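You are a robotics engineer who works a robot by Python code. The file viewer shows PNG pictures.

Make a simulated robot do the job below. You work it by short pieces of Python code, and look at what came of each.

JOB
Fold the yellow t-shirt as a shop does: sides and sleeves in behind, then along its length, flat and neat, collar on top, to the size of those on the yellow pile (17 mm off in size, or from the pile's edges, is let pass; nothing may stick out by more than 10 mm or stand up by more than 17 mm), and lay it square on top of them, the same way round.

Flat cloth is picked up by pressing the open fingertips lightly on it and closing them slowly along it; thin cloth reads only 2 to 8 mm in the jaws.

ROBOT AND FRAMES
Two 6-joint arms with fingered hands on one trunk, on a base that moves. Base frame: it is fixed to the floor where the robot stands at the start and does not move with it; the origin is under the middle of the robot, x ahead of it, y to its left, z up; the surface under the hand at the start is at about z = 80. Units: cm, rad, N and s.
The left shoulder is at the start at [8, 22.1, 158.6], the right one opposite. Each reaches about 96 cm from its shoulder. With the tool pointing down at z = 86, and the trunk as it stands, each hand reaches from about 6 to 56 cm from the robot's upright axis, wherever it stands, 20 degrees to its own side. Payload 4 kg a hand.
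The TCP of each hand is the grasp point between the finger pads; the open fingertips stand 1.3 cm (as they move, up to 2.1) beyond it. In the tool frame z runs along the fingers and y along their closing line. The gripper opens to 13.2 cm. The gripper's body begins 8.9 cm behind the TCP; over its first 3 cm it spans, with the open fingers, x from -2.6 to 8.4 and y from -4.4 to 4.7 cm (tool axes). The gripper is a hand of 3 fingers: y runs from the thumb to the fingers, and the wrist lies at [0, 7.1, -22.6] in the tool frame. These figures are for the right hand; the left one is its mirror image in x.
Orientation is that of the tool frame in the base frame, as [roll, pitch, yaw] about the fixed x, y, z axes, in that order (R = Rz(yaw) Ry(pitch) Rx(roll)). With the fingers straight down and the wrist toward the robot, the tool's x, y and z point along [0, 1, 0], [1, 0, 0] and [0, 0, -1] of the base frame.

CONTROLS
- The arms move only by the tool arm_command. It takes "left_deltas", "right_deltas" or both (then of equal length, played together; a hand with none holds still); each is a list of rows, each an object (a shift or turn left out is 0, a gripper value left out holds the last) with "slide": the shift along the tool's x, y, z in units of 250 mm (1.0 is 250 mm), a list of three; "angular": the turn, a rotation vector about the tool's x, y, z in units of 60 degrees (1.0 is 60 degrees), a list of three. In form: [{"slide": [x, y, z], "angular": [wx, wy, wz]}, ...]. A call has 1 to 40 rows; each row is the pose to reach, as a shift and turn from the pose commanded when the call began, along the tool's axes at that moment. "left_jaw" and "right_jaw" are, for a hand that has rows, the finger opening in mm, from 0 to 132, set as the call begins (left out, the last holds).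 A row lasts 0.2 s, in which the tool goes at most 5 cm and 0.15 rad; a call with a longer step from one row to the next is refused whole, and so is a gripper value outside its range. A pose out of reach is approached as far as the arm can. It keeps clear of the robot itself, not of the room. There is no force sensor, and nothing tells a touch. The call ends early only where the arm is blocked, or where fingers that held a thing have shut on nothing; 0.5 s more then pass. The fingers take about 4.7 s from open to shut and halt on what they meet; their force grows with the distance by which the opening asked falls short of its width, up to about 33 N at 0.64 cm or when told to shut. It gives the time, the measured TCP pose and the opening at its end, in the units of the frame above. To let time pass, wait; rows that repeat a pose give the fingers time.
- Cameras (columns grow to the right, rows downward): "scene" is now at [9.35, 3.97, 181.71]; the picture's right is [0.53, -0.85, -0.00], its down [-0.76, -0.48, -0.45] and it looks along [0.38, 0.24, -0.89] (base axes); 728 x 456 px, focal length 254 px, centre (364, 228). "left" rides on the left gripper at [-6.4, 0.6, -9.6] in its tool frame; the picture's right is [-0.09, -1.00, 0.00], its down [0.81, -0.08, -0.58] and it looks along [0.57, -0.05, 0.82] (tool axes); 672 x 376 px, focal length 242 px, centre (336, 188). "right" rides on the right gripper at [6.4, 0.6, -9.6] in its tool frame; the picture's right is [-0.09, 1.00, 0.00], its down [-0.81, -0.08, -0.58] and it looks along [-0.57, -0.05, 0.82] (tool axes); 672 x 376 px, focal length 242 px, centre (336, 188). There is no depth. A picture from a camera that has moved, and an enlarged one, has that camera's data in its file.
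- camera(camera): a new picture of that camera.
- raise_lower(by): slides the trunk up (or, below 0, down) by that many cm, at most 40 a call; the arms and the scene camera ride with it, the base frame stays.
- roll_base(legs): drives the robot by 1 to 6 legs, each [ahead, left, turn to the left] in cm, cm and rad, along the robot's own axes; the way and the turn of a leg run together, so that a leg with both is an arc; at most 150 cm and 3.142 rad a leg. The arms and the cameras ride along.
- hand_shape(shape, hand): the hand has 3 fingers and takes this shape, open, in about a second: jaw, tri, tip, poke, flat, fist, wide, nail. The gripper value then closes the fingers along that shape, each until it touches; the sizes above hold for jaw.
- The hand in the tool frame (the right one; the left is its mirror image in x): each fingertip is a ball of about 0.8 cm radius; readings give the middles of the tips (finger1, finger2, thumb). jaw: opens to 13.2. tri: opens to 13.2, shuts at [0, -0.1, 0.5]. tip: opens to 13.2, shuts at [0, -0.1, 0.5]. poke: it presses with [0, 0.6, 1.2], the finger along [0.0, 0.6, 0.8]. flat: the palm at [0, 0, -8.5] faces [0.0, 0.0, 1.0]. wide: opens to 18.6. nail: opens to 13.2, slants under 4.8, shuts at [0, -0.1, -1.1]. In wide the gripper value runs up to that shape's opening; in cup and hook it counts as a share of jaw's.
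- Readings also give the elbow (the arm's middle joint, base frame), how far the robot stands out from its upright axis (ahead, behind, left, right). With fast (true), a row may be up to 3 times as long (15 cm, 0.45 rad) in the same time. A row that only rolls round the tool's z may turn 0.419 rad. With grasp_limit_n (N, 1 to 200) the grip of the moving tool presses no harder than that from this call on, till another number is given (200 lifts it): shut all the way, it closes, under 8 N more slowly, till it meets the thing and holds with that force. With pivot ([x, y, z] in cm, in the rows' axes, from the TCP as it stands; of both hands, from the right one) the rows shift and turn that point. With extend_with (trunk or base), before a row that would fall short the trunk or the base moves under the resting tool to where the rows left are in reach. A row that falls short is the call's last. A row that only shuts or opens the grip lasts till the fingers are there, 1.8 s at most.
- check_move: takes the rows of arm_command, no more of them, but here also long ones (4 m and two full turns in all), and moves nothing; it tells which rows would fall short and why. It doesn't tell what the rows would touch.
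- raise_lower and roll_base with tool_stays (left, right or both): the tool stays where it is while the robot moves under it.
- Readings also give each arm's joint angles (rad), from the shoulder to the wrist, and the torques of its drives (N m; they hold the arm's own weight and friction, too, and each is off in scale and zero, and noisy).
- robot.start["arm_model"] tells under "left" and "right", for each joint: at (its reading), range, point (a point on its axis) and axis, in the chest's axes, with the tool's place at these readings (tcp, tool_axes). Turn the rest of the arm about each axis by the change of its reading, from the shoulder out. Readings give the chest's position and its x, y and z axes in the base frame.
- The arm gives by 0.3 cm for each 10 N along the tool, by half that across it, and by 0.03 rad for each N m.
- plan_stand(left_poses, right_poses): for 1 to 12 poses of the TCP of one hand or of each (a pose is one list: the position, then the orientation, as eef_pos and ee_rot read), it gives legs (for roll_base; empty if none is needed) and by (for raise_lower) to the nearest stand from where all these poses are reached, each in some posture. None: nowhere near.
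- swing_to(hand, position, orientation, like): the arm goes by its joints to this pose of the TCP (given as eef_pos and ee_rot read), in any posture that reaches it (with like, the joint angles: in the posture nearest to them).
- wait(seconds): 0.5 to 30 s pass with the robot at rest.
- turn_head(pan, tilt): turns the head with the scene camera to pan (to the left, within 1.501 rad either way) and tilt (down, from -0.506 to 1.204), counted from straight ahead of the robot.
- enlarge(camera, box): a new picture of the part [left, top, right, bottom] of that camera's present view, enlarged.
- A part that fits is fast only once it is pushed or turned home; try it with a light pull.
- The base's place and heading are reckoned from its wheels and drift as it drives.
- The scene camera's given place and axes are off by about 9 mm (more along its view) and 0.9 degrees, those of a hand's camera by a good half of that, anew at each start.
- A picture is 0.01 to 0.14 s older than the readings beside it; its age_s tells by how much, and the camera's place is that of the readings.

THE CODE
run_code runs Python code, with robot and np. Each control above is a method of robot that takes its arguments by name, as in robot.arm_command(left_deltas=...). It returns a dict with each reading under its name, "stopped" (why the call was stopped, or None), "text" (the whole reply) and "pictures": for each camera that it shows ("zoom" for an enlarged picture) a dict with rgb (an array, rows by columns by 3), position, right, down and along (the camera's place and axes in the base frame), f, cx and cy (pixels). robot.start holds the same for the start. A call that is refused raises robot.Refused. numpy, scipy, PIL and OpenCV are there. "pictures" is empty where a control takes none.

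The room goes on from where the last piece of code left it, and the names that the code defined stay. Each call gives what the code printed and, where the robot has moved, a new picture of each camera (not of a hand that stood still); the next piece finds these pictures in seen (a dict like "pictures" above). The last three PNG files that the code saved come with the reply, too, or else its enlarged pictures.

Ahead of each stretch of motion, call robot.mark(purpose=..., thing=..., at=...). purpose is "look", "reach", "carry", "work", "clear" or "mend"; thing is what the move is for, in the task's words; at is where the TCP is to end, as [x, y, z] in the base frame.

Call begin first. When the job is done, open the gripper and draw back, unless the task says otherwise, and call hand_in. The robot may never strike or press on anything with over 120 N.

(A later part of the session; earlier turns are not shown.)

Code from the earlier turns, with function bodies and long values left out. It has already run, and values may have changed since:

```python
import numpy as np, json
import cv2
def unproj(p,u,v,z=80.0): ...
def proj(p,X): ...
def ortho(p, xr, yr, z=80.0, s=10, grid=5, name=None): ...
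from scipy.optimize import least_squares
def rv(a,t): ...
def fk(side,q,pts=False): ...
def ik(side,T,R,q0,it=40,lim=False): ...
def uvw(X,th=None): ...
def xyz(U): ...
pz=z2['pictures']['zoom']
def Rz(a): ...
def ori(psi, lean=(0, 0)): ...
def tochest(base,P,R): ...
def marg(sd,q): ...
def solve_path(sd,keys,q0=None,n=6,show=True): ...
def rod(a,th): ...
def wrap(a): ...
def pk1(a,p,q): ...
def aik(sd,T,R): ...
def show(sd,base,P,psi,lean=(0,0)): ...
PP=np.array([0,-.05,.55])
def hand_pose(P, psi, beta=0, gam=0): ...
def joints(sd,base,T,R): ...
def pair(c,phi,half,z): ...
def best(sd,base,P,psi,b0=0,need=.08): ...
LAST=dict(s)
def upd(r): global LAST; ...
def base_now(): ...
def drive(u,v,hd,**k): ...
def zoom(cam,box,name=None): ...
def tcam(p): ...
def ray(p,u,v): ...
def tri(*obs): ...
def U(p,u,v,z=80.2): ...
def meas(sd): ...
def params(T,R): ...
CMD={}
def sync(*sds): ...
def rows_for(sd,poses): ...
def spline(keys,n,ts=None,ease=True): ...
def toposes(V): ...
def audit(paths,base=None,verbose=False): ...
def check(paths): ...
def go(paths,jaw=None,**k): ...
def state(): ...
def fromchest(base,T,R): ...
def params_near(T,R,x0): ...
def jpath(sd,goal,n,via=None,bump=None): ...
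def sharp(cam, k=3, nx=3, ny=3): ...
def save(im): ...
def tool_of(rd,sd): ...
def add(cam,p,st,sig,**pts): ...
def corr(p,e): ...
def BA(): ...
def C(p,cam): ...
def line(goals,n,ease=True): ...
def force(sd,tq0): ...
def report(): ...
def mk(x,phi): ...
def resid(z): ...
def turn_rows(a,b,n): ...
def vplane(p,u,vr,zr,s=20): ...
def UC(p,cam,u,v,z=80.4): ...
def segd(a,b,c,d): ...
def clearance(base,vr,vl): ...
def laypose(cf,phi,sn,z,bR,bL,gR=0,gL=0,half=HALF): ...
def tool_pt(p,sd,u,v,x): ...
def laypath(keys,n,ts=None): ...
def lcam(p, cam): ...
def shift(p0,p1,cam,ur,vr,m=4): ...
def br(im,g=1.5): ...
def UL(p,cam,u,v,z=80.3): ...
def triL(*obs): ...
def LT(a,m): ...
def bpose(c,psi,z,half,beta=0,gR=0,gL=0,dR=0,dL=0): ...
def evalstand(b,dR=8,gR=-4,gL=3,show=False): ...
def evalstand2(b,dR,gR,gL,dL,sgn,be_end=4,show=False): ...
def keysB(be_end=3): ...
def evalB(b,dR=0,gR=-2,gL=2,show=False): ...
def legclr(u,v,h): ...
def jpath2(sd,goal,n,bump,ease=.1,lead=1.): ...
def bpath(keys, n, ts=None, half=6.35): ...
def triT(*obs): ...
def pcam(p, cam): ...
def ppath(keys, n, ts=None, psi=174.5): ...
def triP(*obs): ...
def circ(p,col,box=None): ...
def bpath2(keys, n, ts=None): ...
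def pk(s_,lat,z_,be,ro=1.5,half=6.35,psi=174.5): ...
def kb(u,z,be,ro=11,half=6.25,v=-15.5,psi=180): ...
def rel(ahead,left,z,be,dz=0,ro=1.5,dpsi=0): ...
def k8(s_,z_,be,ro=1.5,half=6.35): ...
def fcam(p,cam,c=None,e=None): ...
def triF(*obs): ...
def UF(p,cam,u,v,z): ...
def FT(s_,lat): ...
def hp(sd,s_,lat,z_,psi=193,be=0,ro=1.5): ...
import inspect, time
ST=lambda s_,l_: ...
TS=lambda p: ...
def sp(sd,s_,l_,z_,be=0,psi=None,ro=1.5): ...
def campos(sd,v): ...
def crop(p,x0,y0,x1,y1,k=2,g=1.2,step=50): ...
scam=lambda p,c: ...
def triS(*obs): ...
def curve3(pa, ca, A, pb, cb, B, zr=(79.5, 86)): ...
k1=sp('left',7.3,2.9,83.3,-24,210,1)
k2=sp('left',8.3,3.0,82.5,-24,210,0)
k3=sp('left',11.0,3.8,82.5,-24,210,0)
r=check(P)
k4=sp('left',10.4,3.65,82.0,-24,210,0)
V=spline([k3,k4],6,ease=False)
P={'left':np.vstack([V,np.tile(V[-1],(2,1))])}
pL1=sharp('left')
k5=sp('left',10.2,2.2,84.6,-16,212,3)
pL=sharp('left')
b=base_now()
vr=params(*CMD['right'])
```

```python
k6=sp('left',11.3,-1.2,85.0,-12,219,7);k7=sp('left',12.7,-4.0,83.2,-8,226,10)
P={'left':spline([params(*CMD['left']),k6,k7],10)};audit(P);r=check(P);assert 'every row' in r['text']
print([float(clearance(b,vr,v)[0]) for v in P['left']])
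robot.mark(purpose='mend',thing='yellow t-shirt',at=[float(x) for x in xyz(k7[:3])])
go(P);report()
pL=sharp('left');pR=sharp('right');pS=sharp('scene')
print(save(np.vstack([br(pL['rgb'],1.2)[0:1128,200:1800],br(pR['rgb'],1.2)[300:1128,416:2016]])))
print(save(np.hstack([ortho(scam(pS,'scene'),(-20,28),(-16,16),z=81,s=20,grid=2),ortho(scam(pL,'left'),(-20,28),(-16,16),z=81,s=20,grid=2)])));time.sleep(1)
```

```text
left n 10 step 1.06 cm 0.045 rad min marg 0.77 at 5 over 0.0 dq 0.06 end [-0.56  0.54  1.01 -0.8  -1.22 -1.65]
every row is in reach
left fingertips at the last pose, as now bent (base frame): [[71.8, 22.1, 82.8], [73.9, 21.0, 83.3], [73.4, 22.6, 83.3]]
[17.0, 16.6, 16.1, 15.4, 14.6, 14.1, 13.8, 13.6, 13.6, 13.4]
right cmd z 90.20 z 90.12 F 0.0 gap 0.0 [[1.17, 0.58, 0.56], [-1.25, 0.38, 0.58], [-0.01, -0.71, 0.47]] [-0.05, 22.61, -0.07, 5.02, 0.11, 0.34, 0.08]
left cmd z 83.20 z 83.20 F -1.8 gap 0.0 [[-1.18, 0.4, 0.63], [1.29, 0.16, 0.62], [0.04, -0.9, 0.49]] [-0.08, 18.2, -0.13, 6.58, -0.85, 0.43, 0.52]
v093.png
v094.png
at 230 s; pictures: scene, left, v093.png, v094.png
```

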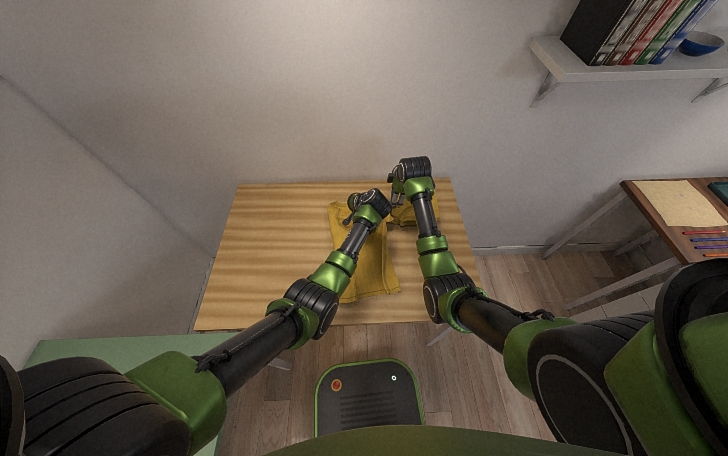

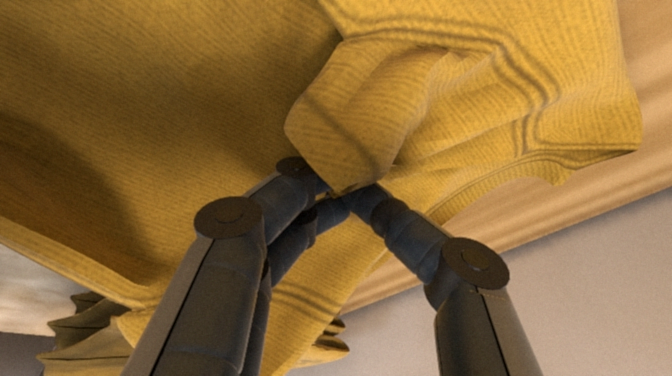

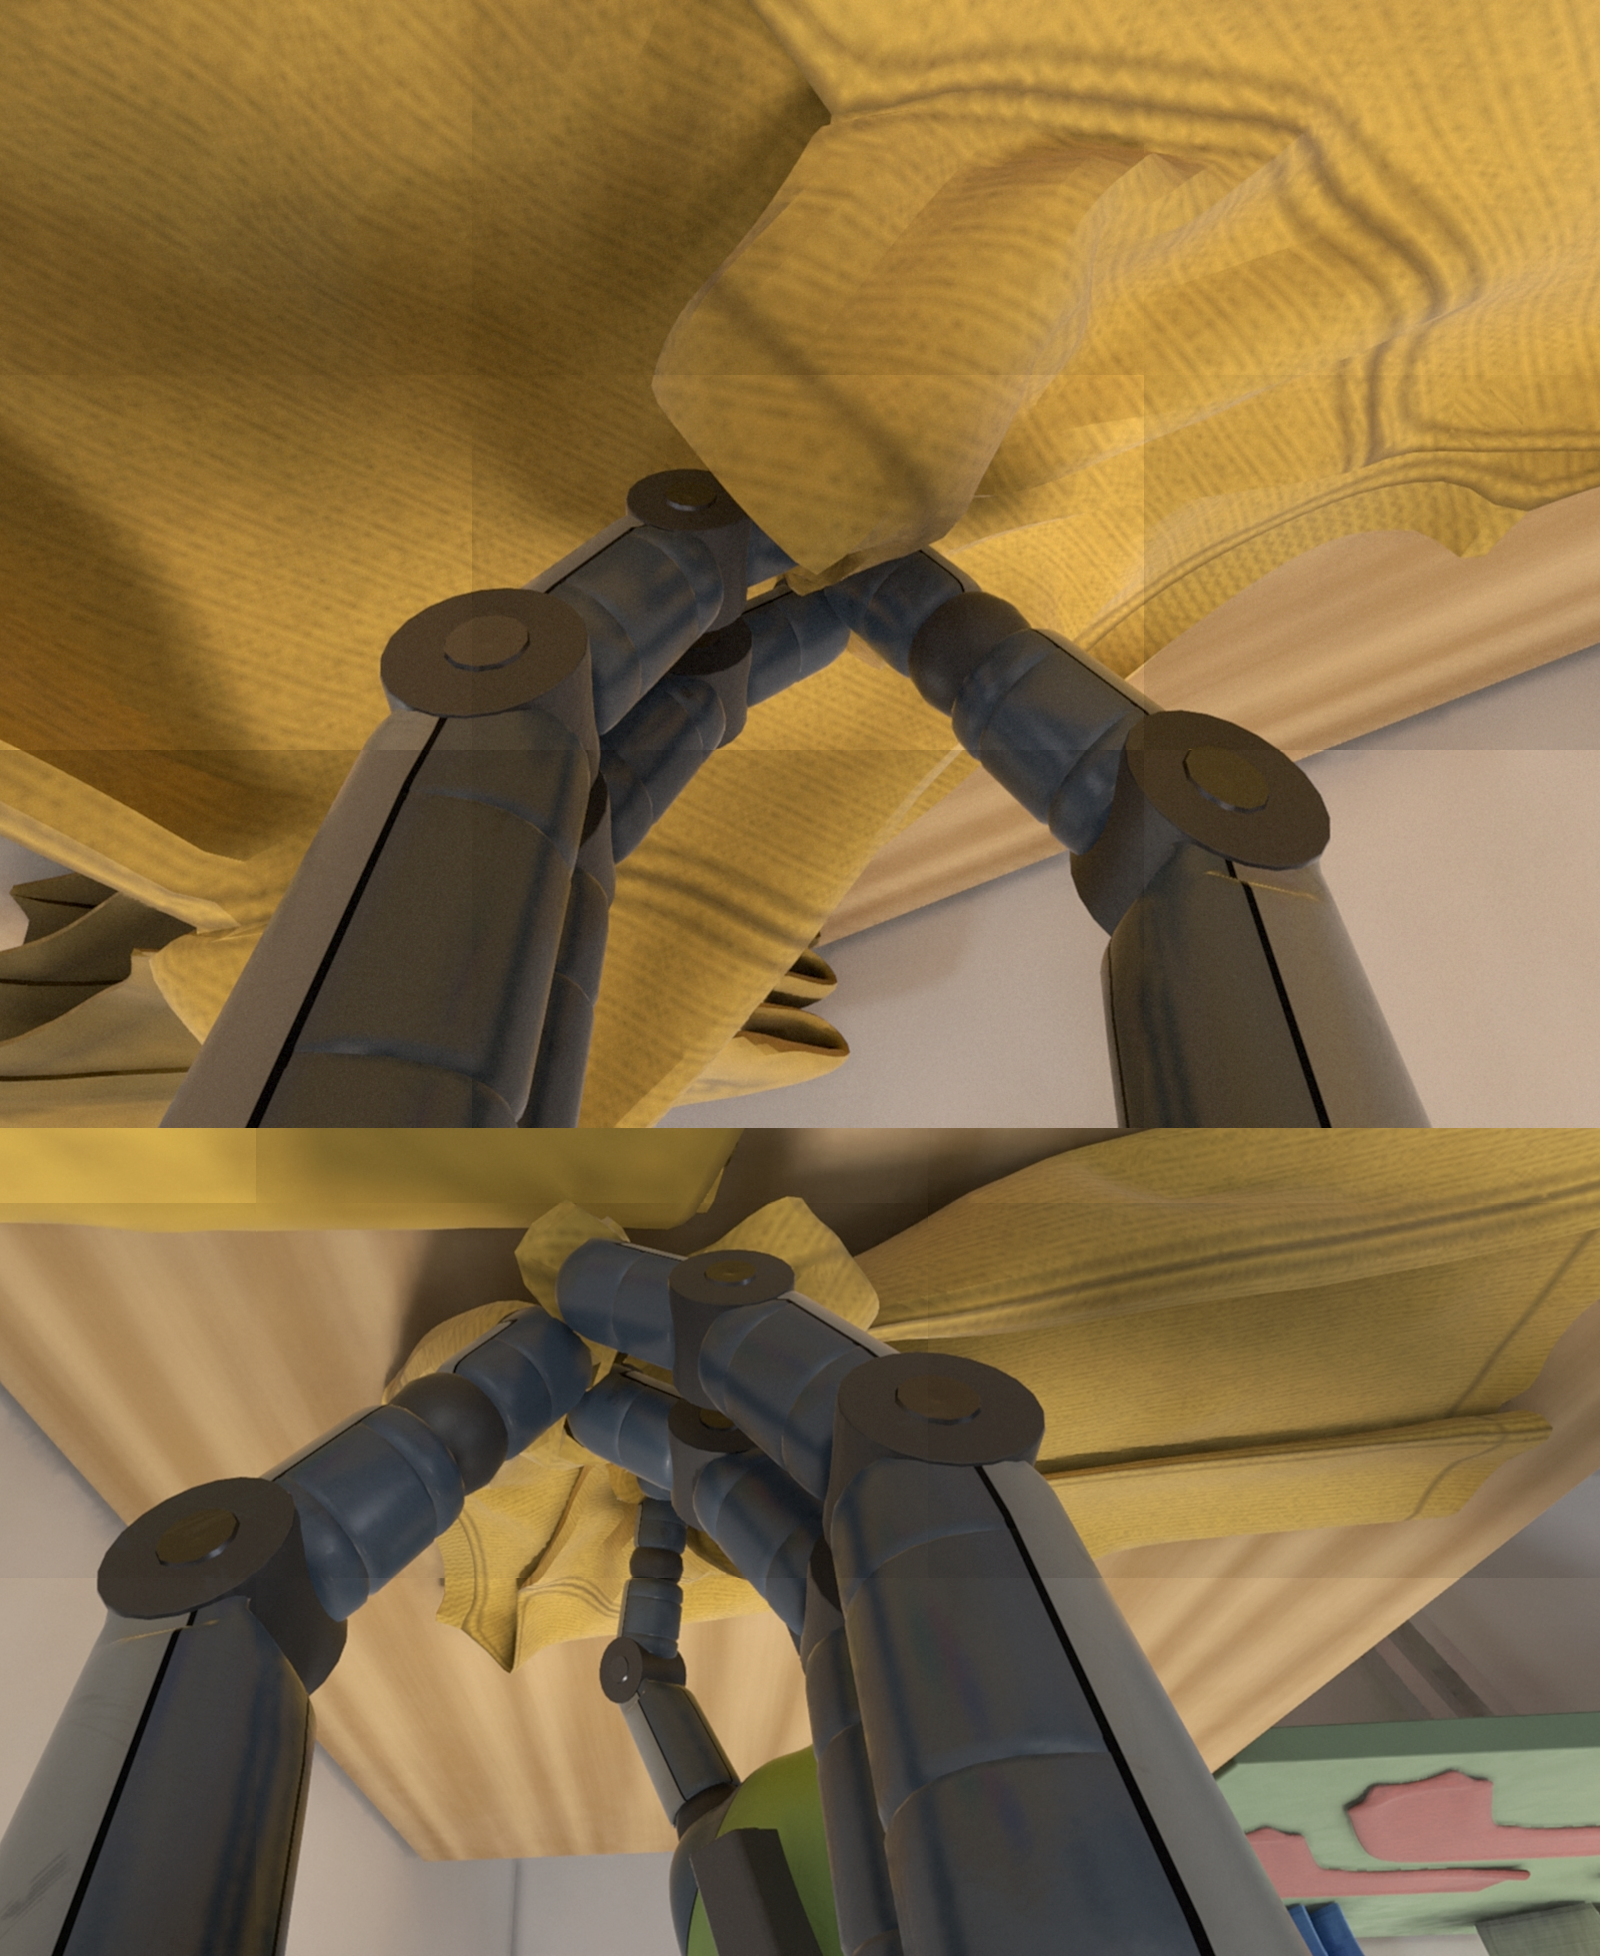

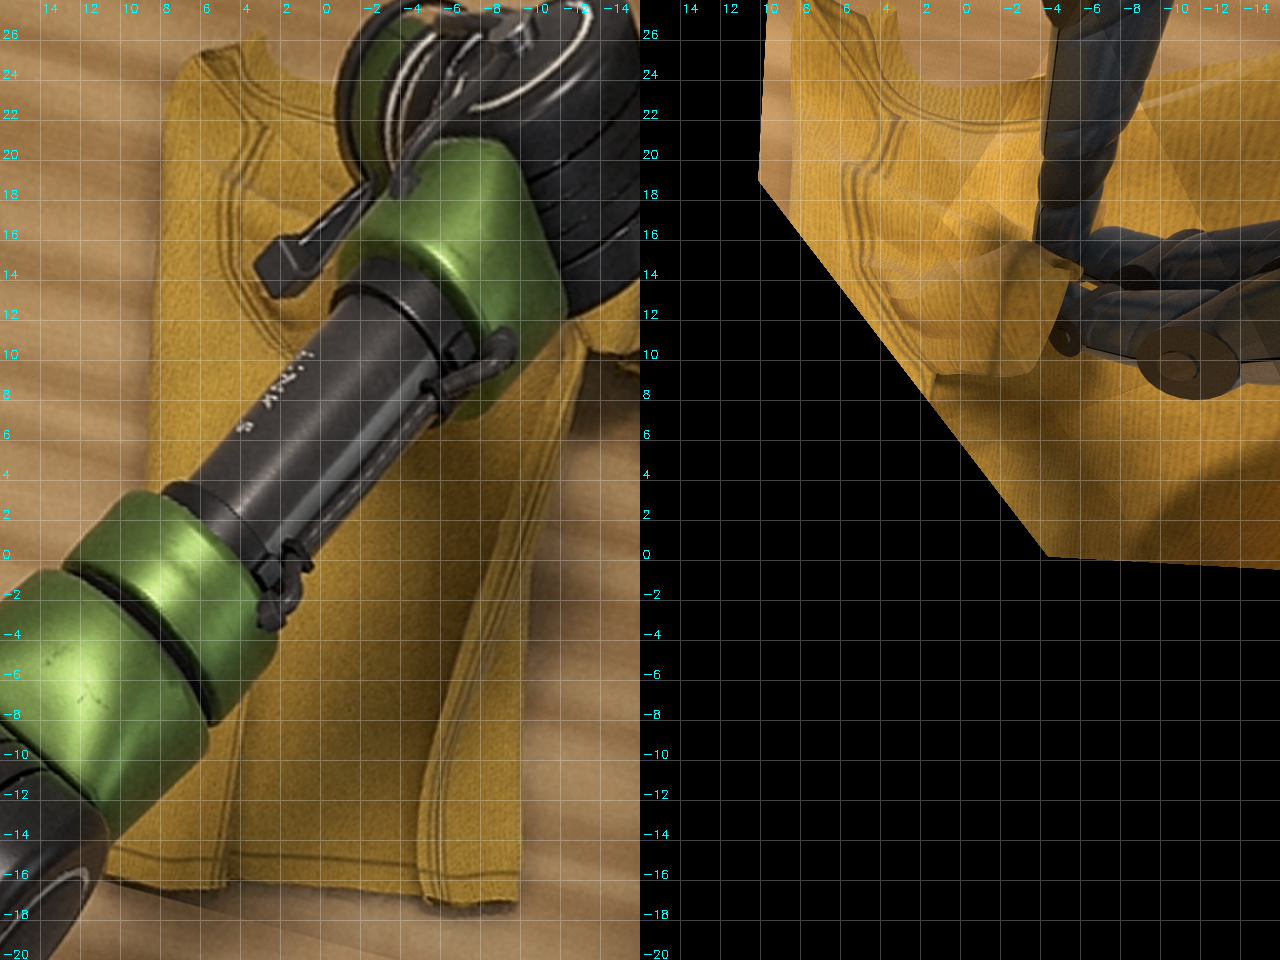

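```python
import os
print(sorted(os.listdir('.')))
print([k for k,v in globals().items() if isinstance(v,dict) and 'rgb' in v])
print(robot.start['pictures'].keys())
```

```text
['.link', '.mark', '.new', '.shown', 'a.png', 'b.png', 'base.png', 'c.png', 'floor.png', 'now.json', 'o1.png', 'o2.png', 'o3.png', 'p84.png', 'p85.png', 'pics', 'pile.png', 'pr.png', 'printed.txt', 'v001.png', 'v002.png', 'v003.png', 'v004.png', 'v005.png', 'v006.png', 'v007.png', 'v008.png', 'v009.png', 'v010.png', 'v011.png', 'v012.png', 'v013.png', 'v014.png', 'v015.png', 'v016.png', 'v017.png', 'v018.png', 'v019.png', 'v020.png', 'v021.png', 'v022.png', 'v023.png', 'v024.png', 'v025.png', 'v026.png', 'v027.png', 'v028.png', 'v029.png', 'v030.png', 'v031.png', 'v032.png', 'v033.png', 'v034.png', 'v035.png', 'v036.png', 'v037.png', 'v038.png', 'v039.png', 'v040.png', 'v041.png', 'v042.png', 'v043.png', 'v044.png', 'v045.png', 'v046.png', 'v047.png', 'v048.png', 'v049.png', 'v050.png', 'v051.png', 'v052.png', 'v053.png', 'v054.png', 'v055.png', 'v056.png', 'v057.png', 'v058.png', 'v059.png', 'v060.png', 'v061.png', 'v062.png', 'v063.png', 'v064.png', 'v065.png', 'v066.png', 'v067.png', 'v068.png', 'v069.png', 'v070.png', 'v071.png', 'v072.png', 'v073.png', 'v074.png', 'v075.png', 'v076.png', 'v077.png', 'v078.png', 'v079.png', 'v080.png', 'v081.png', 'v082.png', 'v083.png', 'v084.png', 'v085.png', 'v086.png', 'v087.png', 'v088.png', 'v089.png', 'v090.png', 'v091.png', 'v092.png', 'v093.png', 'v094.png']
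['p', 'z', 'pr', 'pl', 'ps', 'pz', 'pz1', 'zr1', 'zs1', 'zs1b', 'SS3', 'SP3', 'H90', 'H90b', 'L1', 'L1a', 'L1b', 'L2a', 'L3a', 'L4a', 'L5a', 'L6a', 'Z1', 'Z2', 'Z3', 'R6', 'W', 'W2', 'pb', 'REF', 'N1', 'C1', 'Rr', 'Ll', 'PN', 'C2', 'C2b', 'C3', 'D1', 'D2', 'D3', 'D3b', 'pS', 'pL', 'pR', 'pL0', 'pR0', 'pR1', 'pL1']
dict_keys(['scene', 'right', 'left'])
at 230 s; pictures: none, as the robot has not moved
```

View /workdir/runs/start0/o2.png

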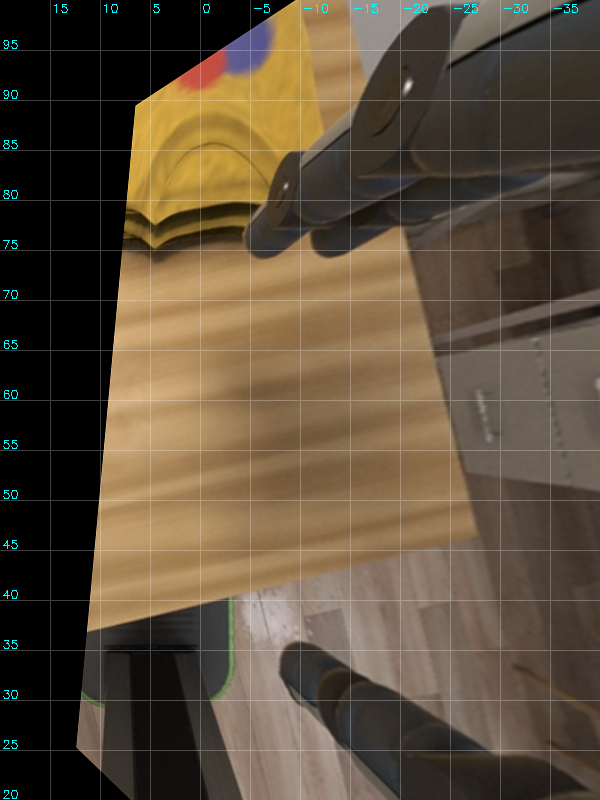

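View /workdir/runs/start0/o3.png

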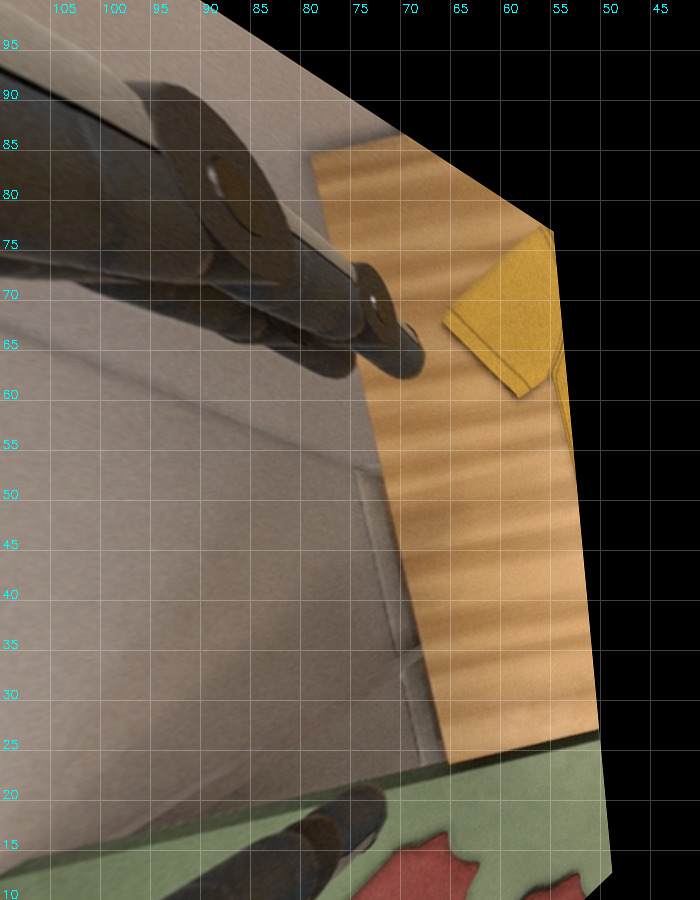

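```python
p0=robot.start['pictures']['scene']
im=ortho(p0,(30,90),(5,72),z=80.4,s=16,grid=5);print(save(br(im,1.3)));time.sleep(1)
for k in ['pz','pz1','zs1','zs1b','SS3','H90','H90b']:
    q=globals()[k];print(k,q['rgb'].shape,q['position'],q['f'])
```

```text
v095.png
pz (456, 728, 3) [  9.35   3.97 181.71] 965.1
pz1 (456, 728, 3) [  9.35   3.97 181.71] 551.5
zs1 (456, 728, 3) [ 26.39  18.67 182.47] 1654.4
zs1b (456, 728, 3) [ 26.39  18.67 182.47] 626.0
SS3 (456, 728, 3) [ 26.28  18.4  161.54] 551.5
H90 (456, 728, 3) [ 26.26  18.37 182.33] 579.0
H90b (456, 728, 3) [ 26.26  18.38 182.33] 1422.2
at 230 s; pictures: v095.png
```

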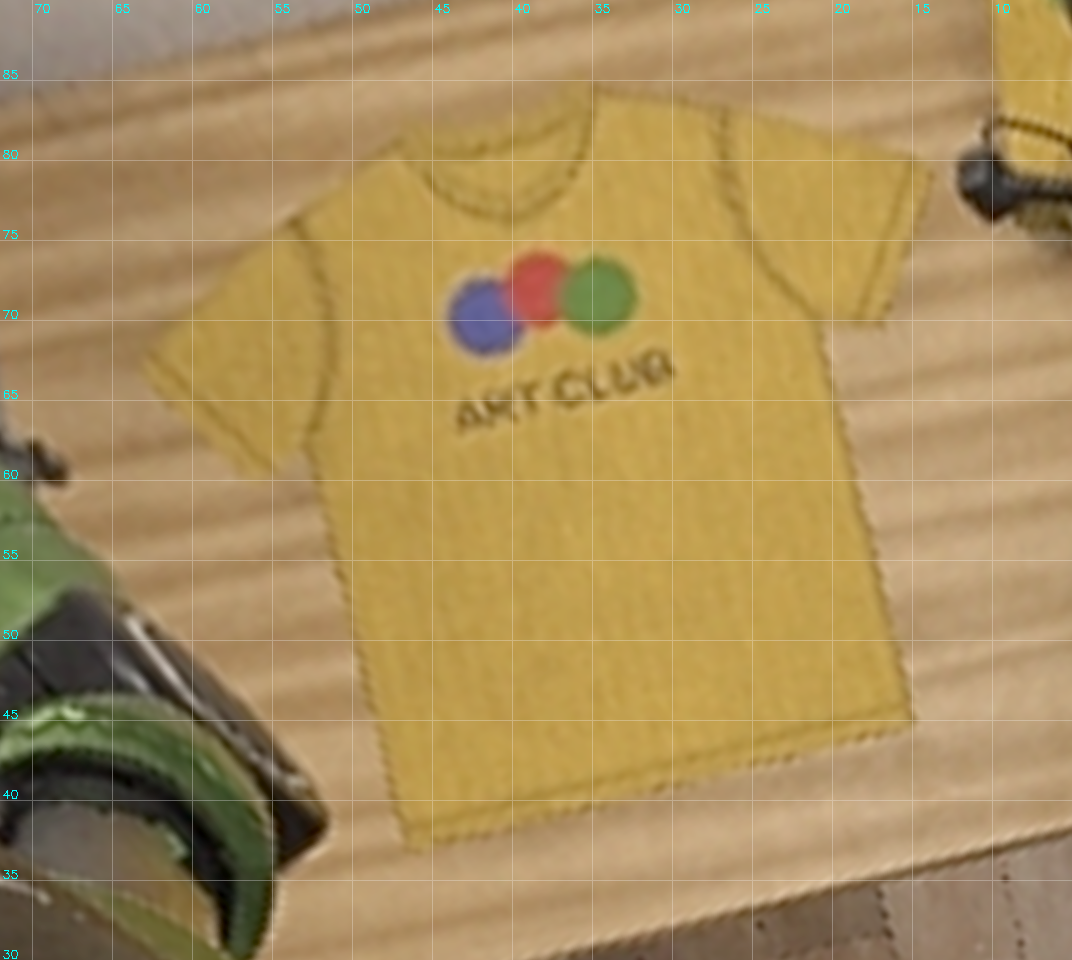

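```python
k8_=sp('left',11.9,-5.7,82.3,-8,226,14)
P=line({'left':k8_},6);audit(P);r=check(P);assert 'every row' in r['text']
cl=[float(clearance(b,vr,v)[0]) for v in P['left']];print(cl);assert min(cl)>12
robot.mark(purpose='mend',thing='yellow t-shirt',at=[float(x) for x in xyz(k8_[:3])])
go(P);report()
pL=robot.camera(camera='left')['pictures']['left'];pL['read']=dict(LAST);pL['cam']='left';pS=zoom('scene',[310,190,430,315]);pS['read']=dict(LAST);pS['cam']='scene'
print(save(np.hstack([ortho(scam(pS,'scene'),(-20,28),(-16,16),z=81,s=20,grid=2),ortho(scam(pL,'left'),(-20,28),(-16,16),z=81,s=20,grid=2)])));time.sleep(1)
```

```text
left n 6 step 0.52 cm 0.017 rad min marg 0.79 at 0 over 0.0 dq 0.02 end [-0.58  0.52  1.03 -0.81 -1.18 -1.57]
every row is in reach
left fingertips at the last pose, as now bent (base frame): [[71.9, 20.2, 81.9], [73.9, 19.1, 82.5], [73.5, 20.7, 82.4]]
[13.4, 13.5, 13.7, 13.7, 13.7, 13.7]
right cmd z 90.20 z 90.12 F 0.0 gap 0.0 [[1.17, 0.58, 0.56], [-1.25, 0.38, 0.58], [-0.01, -0.71, 0.47]] [-0.23, 22.58, -0.24, 5.0, 0.08, 0.38, 0.1]
left cmd z 82.30 z 82.22 F -1.6 gap 0.0 [[-1.18, 0.4, 0.63], [1.18, 0.24, 0.5], [0.04, -0.9, 0.49]] [0.81, 17.98, -0.26, 6.44, -0.79, 0.63, 0.53]
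v096.png
at 240 s; pictures: scene, left, v096.png
```

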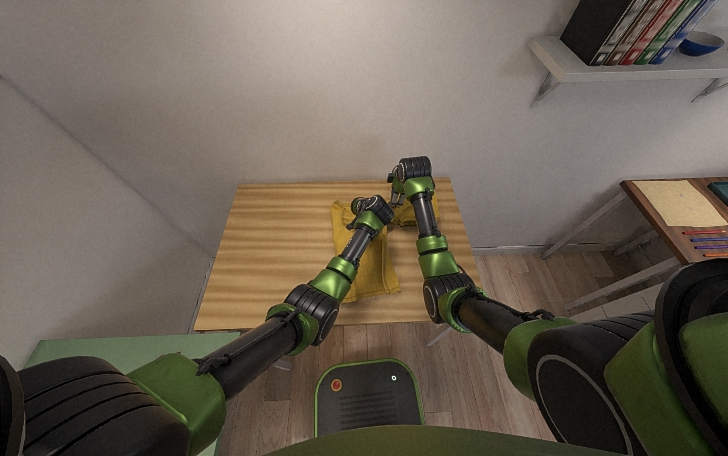

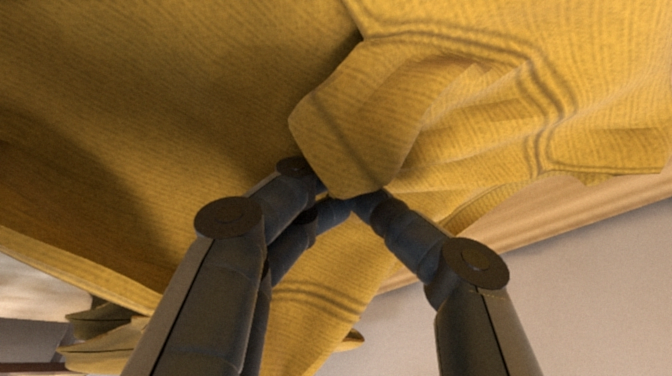

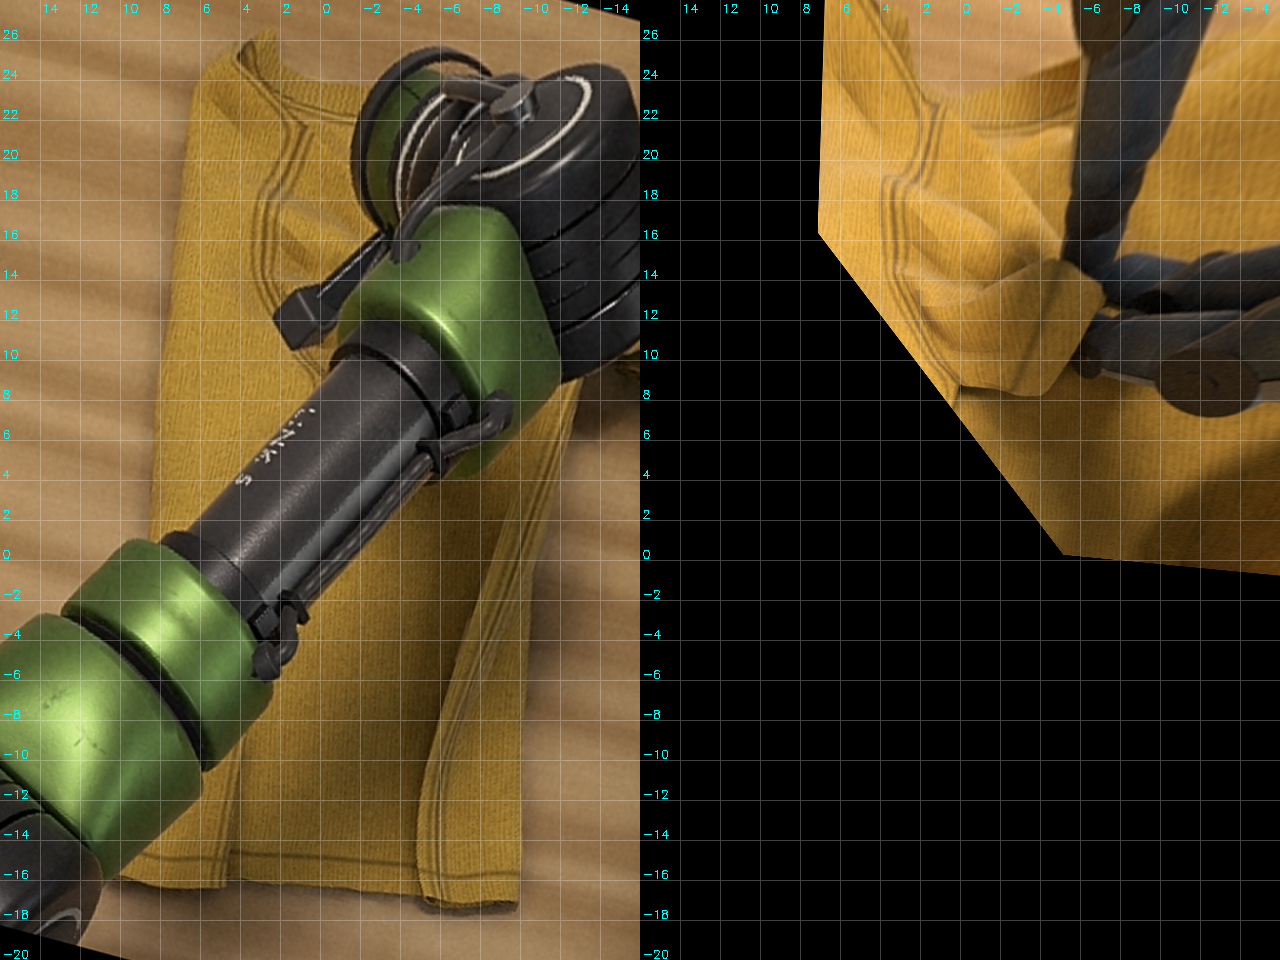

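```python
ks=[sp('left',11.9,-5.6,82.25,-8,226,14),sp('left',11.4,-6.0,82.9,-8,226,14),sp('left',10.0,-6.6,85.2,-8,224,14),sp('left',6.5,-3.5,89,-6,216,14),sp('left',-4,6,91,-2,203,14),sp('left',-11,10,87.5,0,195,14)]
P={'left':spline([params(*CMD['left'])]+ks,20,[0,.17,.3,.43,.58,.82,1],ease=False)};audit(P);r=check(P);assert 'every row' in r['text']
cl=[float(clearance(b,vr,v)[0]) for v in P['left']];print(cl);assert min(cl)>12
robot.mark(purpose='mend',thing='yellow t-shirt',at=[float(x) for x in xyz(ks[-1][:3])])
go(P,jaw=26);report()
def shot(cam,box=None):
    p=zoom(cam,box) if box else robot.camera(camera=cam)['pictures'][cam];p['read']=dict(LAST);p['cam']=cam;return p
pS=shot('scene',[310,190,430,315]);pz=shot('scene',[322,192,412,262])
print(save(np.hstack([ortho(scam(pS,'scene'),(-20,28),(-16,16),z=81,s=20,grid=2)])))
print(save(br(cv2.resize(pz['rgb'],None,fx=2,fy=2,interpolation=cv2.INTER_CUBIC),1.4)));time.sleep(1)
```

```text
left n 20 step 3.32 cm 0.056 rad min marg 0.39 at 19 over 0.0 dq 0.13 end [-0.45 -0.26  2.18 -0.25 -1.23 -2.41]
every row is in reach
left fingertips at the last pose, as now bent (base frame): [[44.5, 24.1, 87.1], [45.8, 22.2, 87.8], [46.2, 23.8, 87.5]]
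[13.7, 13.8, 13.8, 13.7, 13.4, 13.0, 12.3, 11.6, 11.4, 12.1, 13.7, 15.7, 18.0, 20.6, 23.1, 25.2, 26.6, 27.9, 29.0, 30.0]
Traceback (most recent call last):
  File "code97", line 3, in <module>
    cl=[float(clearance(b,vr,v)[0]) for v in P['left']];print(cl);assert min(cl)>12
                                                                         ^^^^^^^^^^
AssertionError
at 240 s; pictures: scene
```

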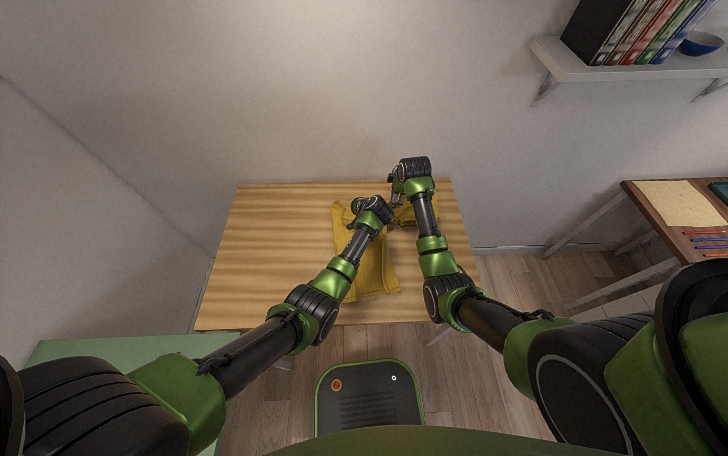

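```python
ks=[sp('left',11.9,-5.6,82.25,-8,226,14),sp('left',11.4,-6.0,82.9,-8,225,16),sp('left',10.0,-6.3,85.2,-8,220,19),sp('left',6.5,-3.0,89,-6,213,18),sp('left',-4,6,91,-2,203,16),sp('left',-11,10,87.5,0,195,16)]
P={'left':spline([params(*CMD['left'])]+ks,20,[0,.17,.3,.43,.58,.82,1],ease=False)};audit(P);r=check(P);assert 'every row' in r['text']
cl=[float(clearance(b,vr,v)[0]) for v in P['left']];print(cl);assert min(cl)>12
robot.mark(purpose='mend',thing='yellow t-shirt',at=[float(x) for x in xyz(ks[-1][:3])])
go(P,jaw=26);report()
def shot(cam,box=None):
    p=zoom(cam,box) if box else robot.camera(camera=cam)['pictures'][cam];p['read']=dict(LAST);p['cam']=cam;return p
pS=shot('scene',[310,190,430,315]);pz=shot('scene',[322,192,412,262])
print(save(np.hstack([ortho(scam(pS,'scene'),(-20,28),(-16,16),z=81,s=20,grid=2)])))
print(save(br(cv2.resize(pz['rgb'],None,fx=2,fy=2,interpolation=cv2.INTER_CUBIC),1.4)));time.sleep(1)
```

```text
left n 20 step 3.21 cm 0.049 rad min marg 0.38 at 19 over 0.0 dq 0.11 end [-0.43 -0.27  2.18 -0.22 -1.2  -2.41]
every row is in reach
left fingertips at the last pose, as now bent (base frame): [[44.5, 24.1, 87.0], [45.8, 22.2, 87.8], [46.2, 23.8, 87.5]]
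[13.7, 13.8, 13.8, 13.8, 13.7, 13.7, 13.8, 14.0, 14.1, 14.9, 16.4, 18.0, 20.0, 22.1, 24.0, 25.8, 27.2, 28.4, 29.6, 30.6]
right cmd z 90.20 z 90.13 F -0.4 gap 0.0 [[1.17, 0.58, 0.56], [-1.25, 0.38, 0.58], [-0.01, -0.71, 0.47]] [-0.55, 23.71, -0.28, 4.88, 0.08, 0.4, 0.15]
left cmd z 87.50 z 87.46 F 1.7 gap 2.83 [[-1.19, 2.1, 0.48], [1.2, 2.06, 0.51], [-0.02, -2.21, 0.42]] [0.28, 3.64, -0.29, 6.8, -0.1, 1.01, 0.54]
v097.png
v098.png
at 245 s; pictures: scene, left, v097.png, v098.png
```

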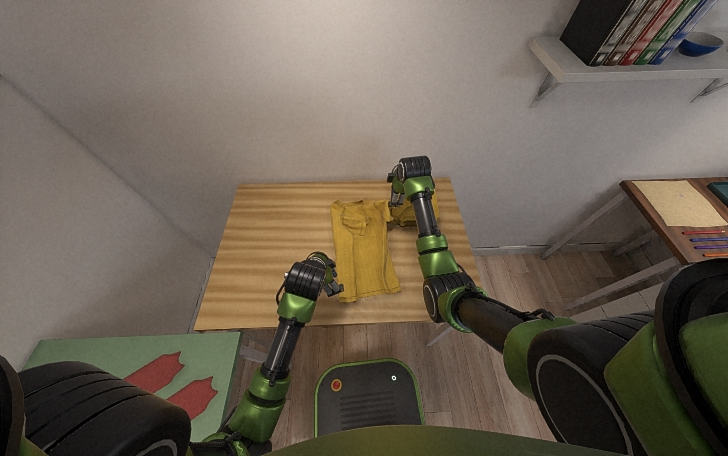

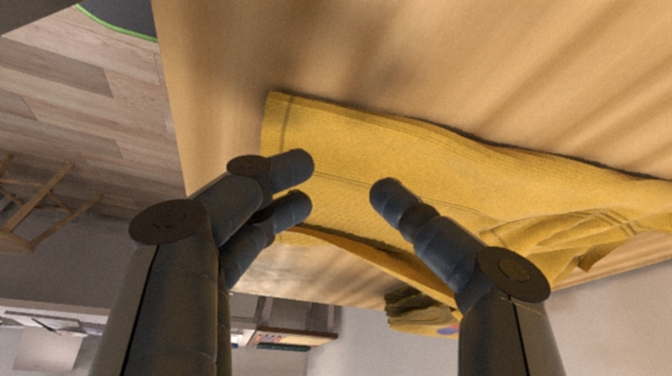

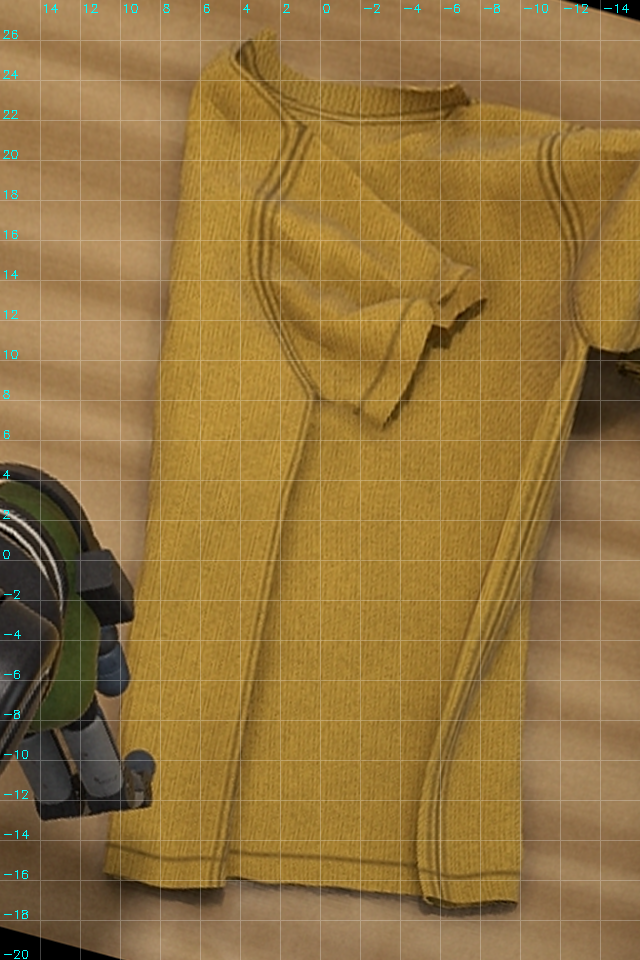

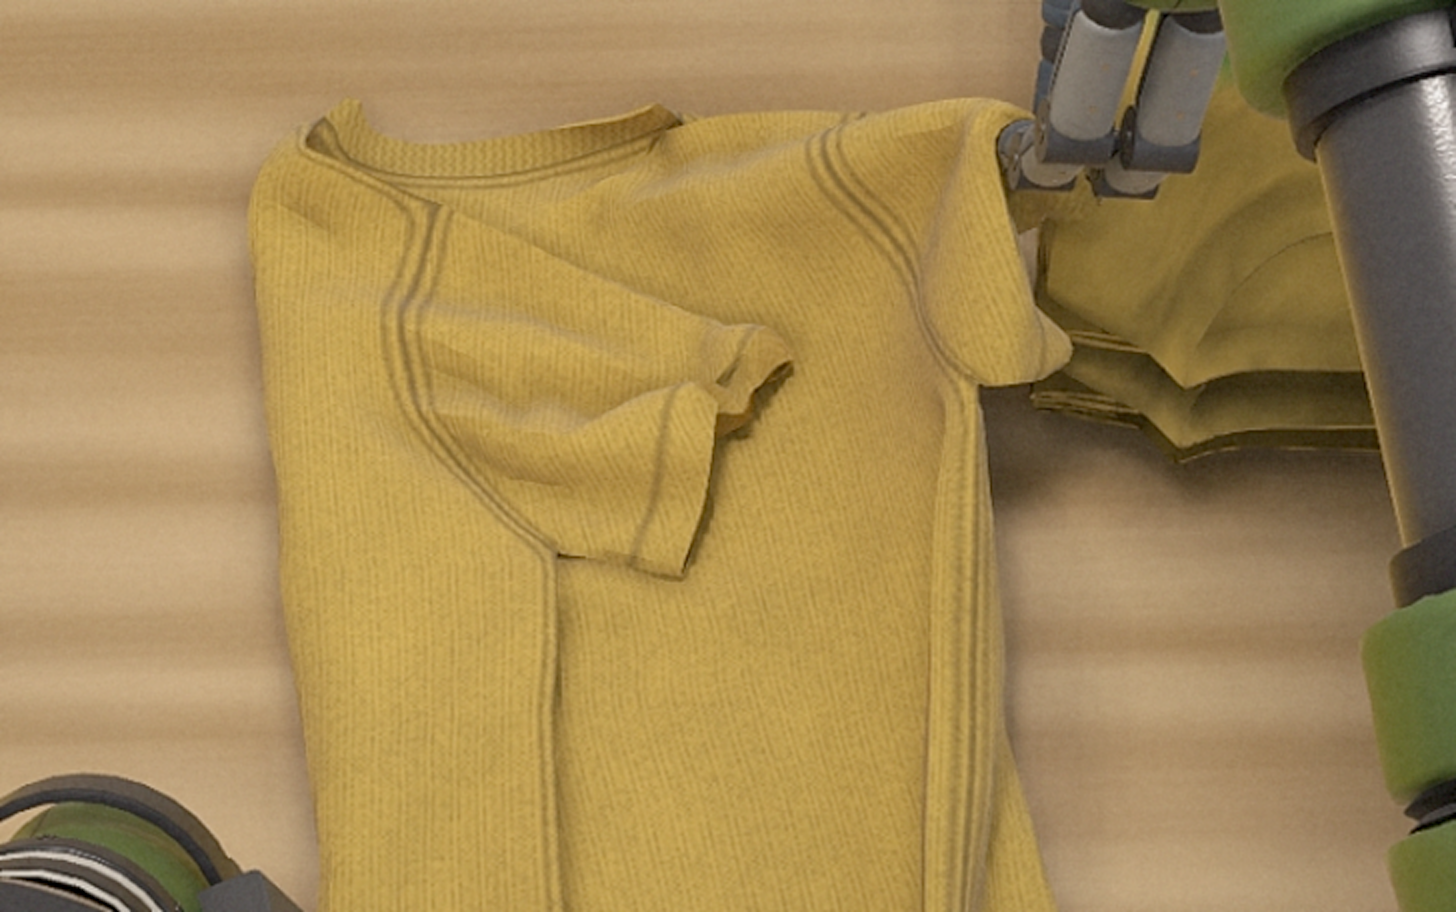

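```python
def tipsS(sd,v=None,tips=None):
    T,R=meas(sd) if v is None else hand_pose(v[:3],*v[3:]);tips=np.array(LAST[sd+'_fingertips'] if tips is None else tips)
    W=T+tips@R.T;return np.c_[np.array([TS(w) for w in W]),W[:,2]]
def solve2(sd,i,A,B,ro,tips=None,x0=None):
    # pose with finger i at A and the thumb as near B as its opening allows
    x0=np.array(x0 if x0 is not None else params(*CMD[sd]))
    def f(x):
        t=tipsS(sd,np.r_[x,ro],tips);return np.r_[t[i]-A,t[2][1:]-np.array(B)[1:]]
    r=least_squares(f,x0[:5]);return np.r_[r.x,ro]
print(PP)
t88=[[-1.2,5.2,.5],[1.2,5.2,.5],[0,-5.3,.42]]
h=solve2('left',0,(-13,9.9,83.3),(-2.5,8.6,83.3),20,t88);print(h,tipsS('left',h,t88))
P=line({'left':h},10);audit(P);r=check(P);assert 'every row' in r['text']
robot.mark(purpose='mend',thing='yellow t-shirt',at=[float(x) for x in xyz(h[:3])])
go(P,jaw=88);print(LAST['left_fingertips'],tipsS('left'))
pL=shot('left');pz=shot('left',[100,20,560,300])
print(save(np.hstack([ortho(scam(pL,'left'),(-20,10),(-2,16),z=80.7,s=30,grid=2),cv2.resize(br(pz['rgb'],1.2),(1608,900))[:, 200:1400]])));time.sleep(1)
```

```text
[ 0.   -0.05  0.55]
[  53.24   10.92   83.42 -167.79    2.65   20.  ] [[-13.     9.9   83.3 ]
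 [-13.     7.64  84.12]
 [ -2.51   8.6   83.3 ]]
left n 10 step 0.84 cm 0.015 rad min marg 0.39 at 0 over 0.0 dq 0.03 end [-0.33 -0.19  1.99 -0.05 -1.08 -2.52]
every row is in reach
left fingertips at the last pose, as now bent (base frame): [[46.5, 23.7, 83.1], [47.6, 21.7, 83.9], [50.9, 24.7, 83.4]]
[[-1.16, 5.19, 0.52], [1.2, 5.14, 0.57], [-0.03, -5.25, 0.39]] [[-13.    10.01  83.23]
 [-12.96   7.78  84.  ]
 [ -2.57   8.78  83.28]]
v099.png
at 248 s; pictures: scene, left, v099.png
```

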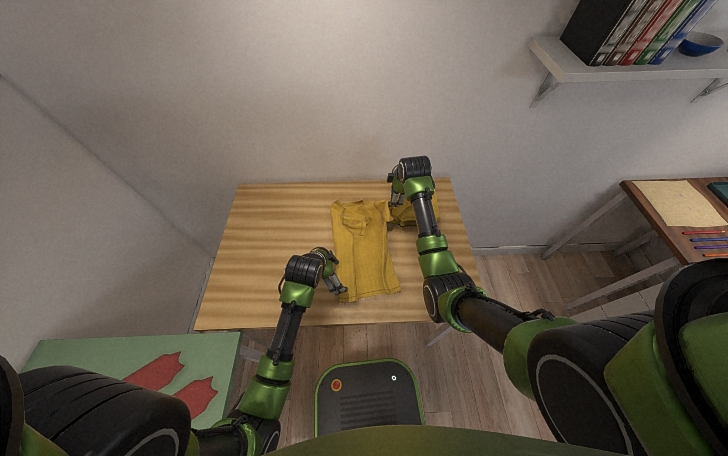

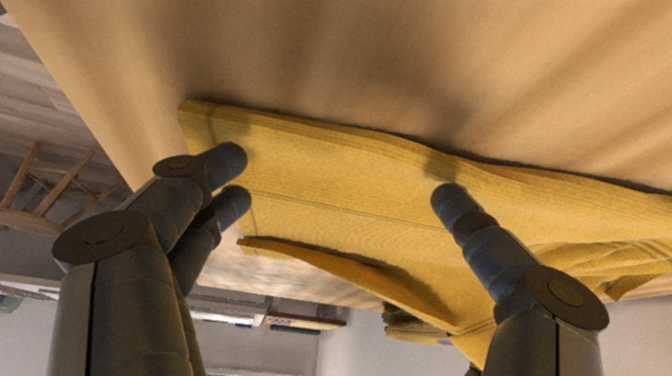

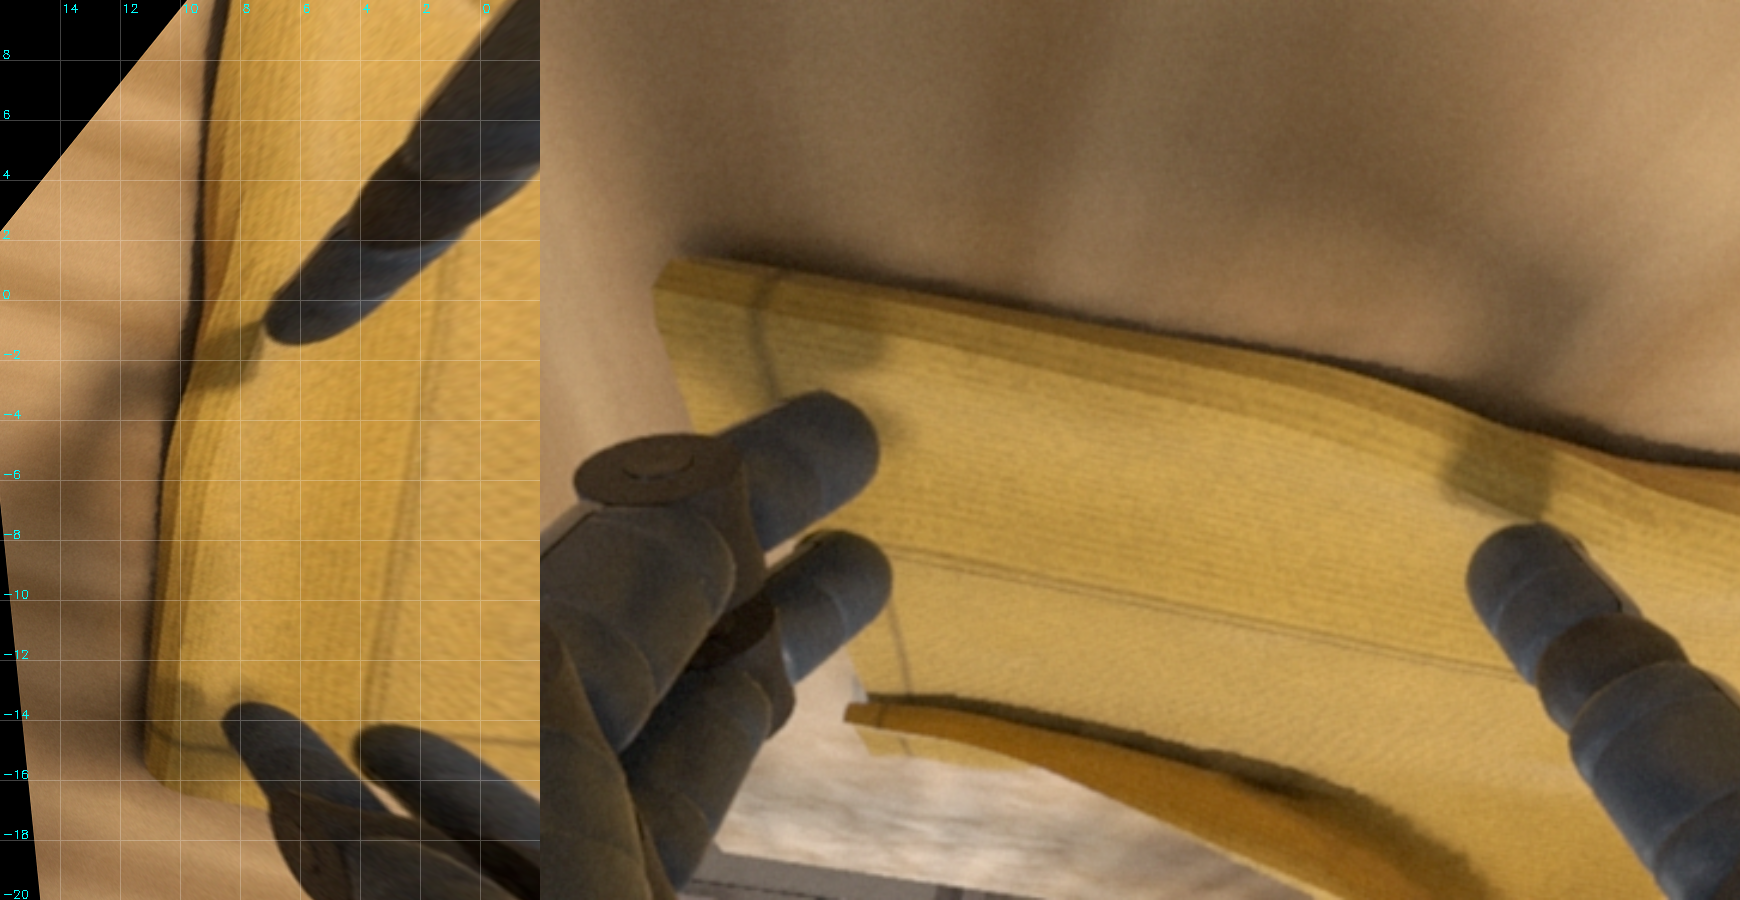

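```python
TQ0={sd:np.array(LAST[sd+'_joint torques']) for sd in ('left','right')}
pL0=pL
a=solve2('left',0,(-13,10.05,81.55),(-2.5,8.85,81.55),20);c=solve2('left',0,(-13,8.45,81.52),(-2.5,7.6,81.52),20)
P={'left':spline([params(*CMD['left']),a,c],9,[0,.45,1])};audit(P)
robot.mark(purpose='mend',thing='yellow t-shirt',at=[float(x) for x in xyz(c[:3])])
go(P);report();print(tipsS('left'))
pL=shot('left');pz=shot('left',[100,20,560,300]);pS=shot('scene',[310,190,430,315])
print(save(np.hstack([ortho(scam(pS,'scene'),(-20,10),(-12,14),z=81,s=30,grid=2),cv2.resize(br(pz['rgb'],1.2),(1608,900))[:, 200:1400]])));time.sleep(1)
```

```text
left n 9 step 0.59 cm 0.010 rad min marg 0.48 at 2 over 0.0 dq 0.03 end [-0.38 -0.18  1.93 -0.11 -1.03 -2.43]
right cmd z 90.20 z 90.18 F 0.4 gap 0.0 [[1.17, 0.58, 0.56], [-1.25, 0.38, 0.58], [-0.01, -0.71, 0.47]] [-0.34, 22.43, -0.08, 4.94, 0.09, 0.36, 0.09]
left cmd z 81.63 z 81.54 F -0.3 gap 8.68 [[-1.26, 5.13, 0.5], [1.2, 5.14, 0.57], [-0.03, -5.25, 0.39]] [0.48, 5.09, -0.2, 7.03, 0.06, 0.97, 0.48]
[[-12.91   8.75  81.4 ]
 [-12.85   6.42  82.18]
 [ -2.5    7.78  81.43]]
v100.png
at 250 s; pictures: scene, left, v100.png
```

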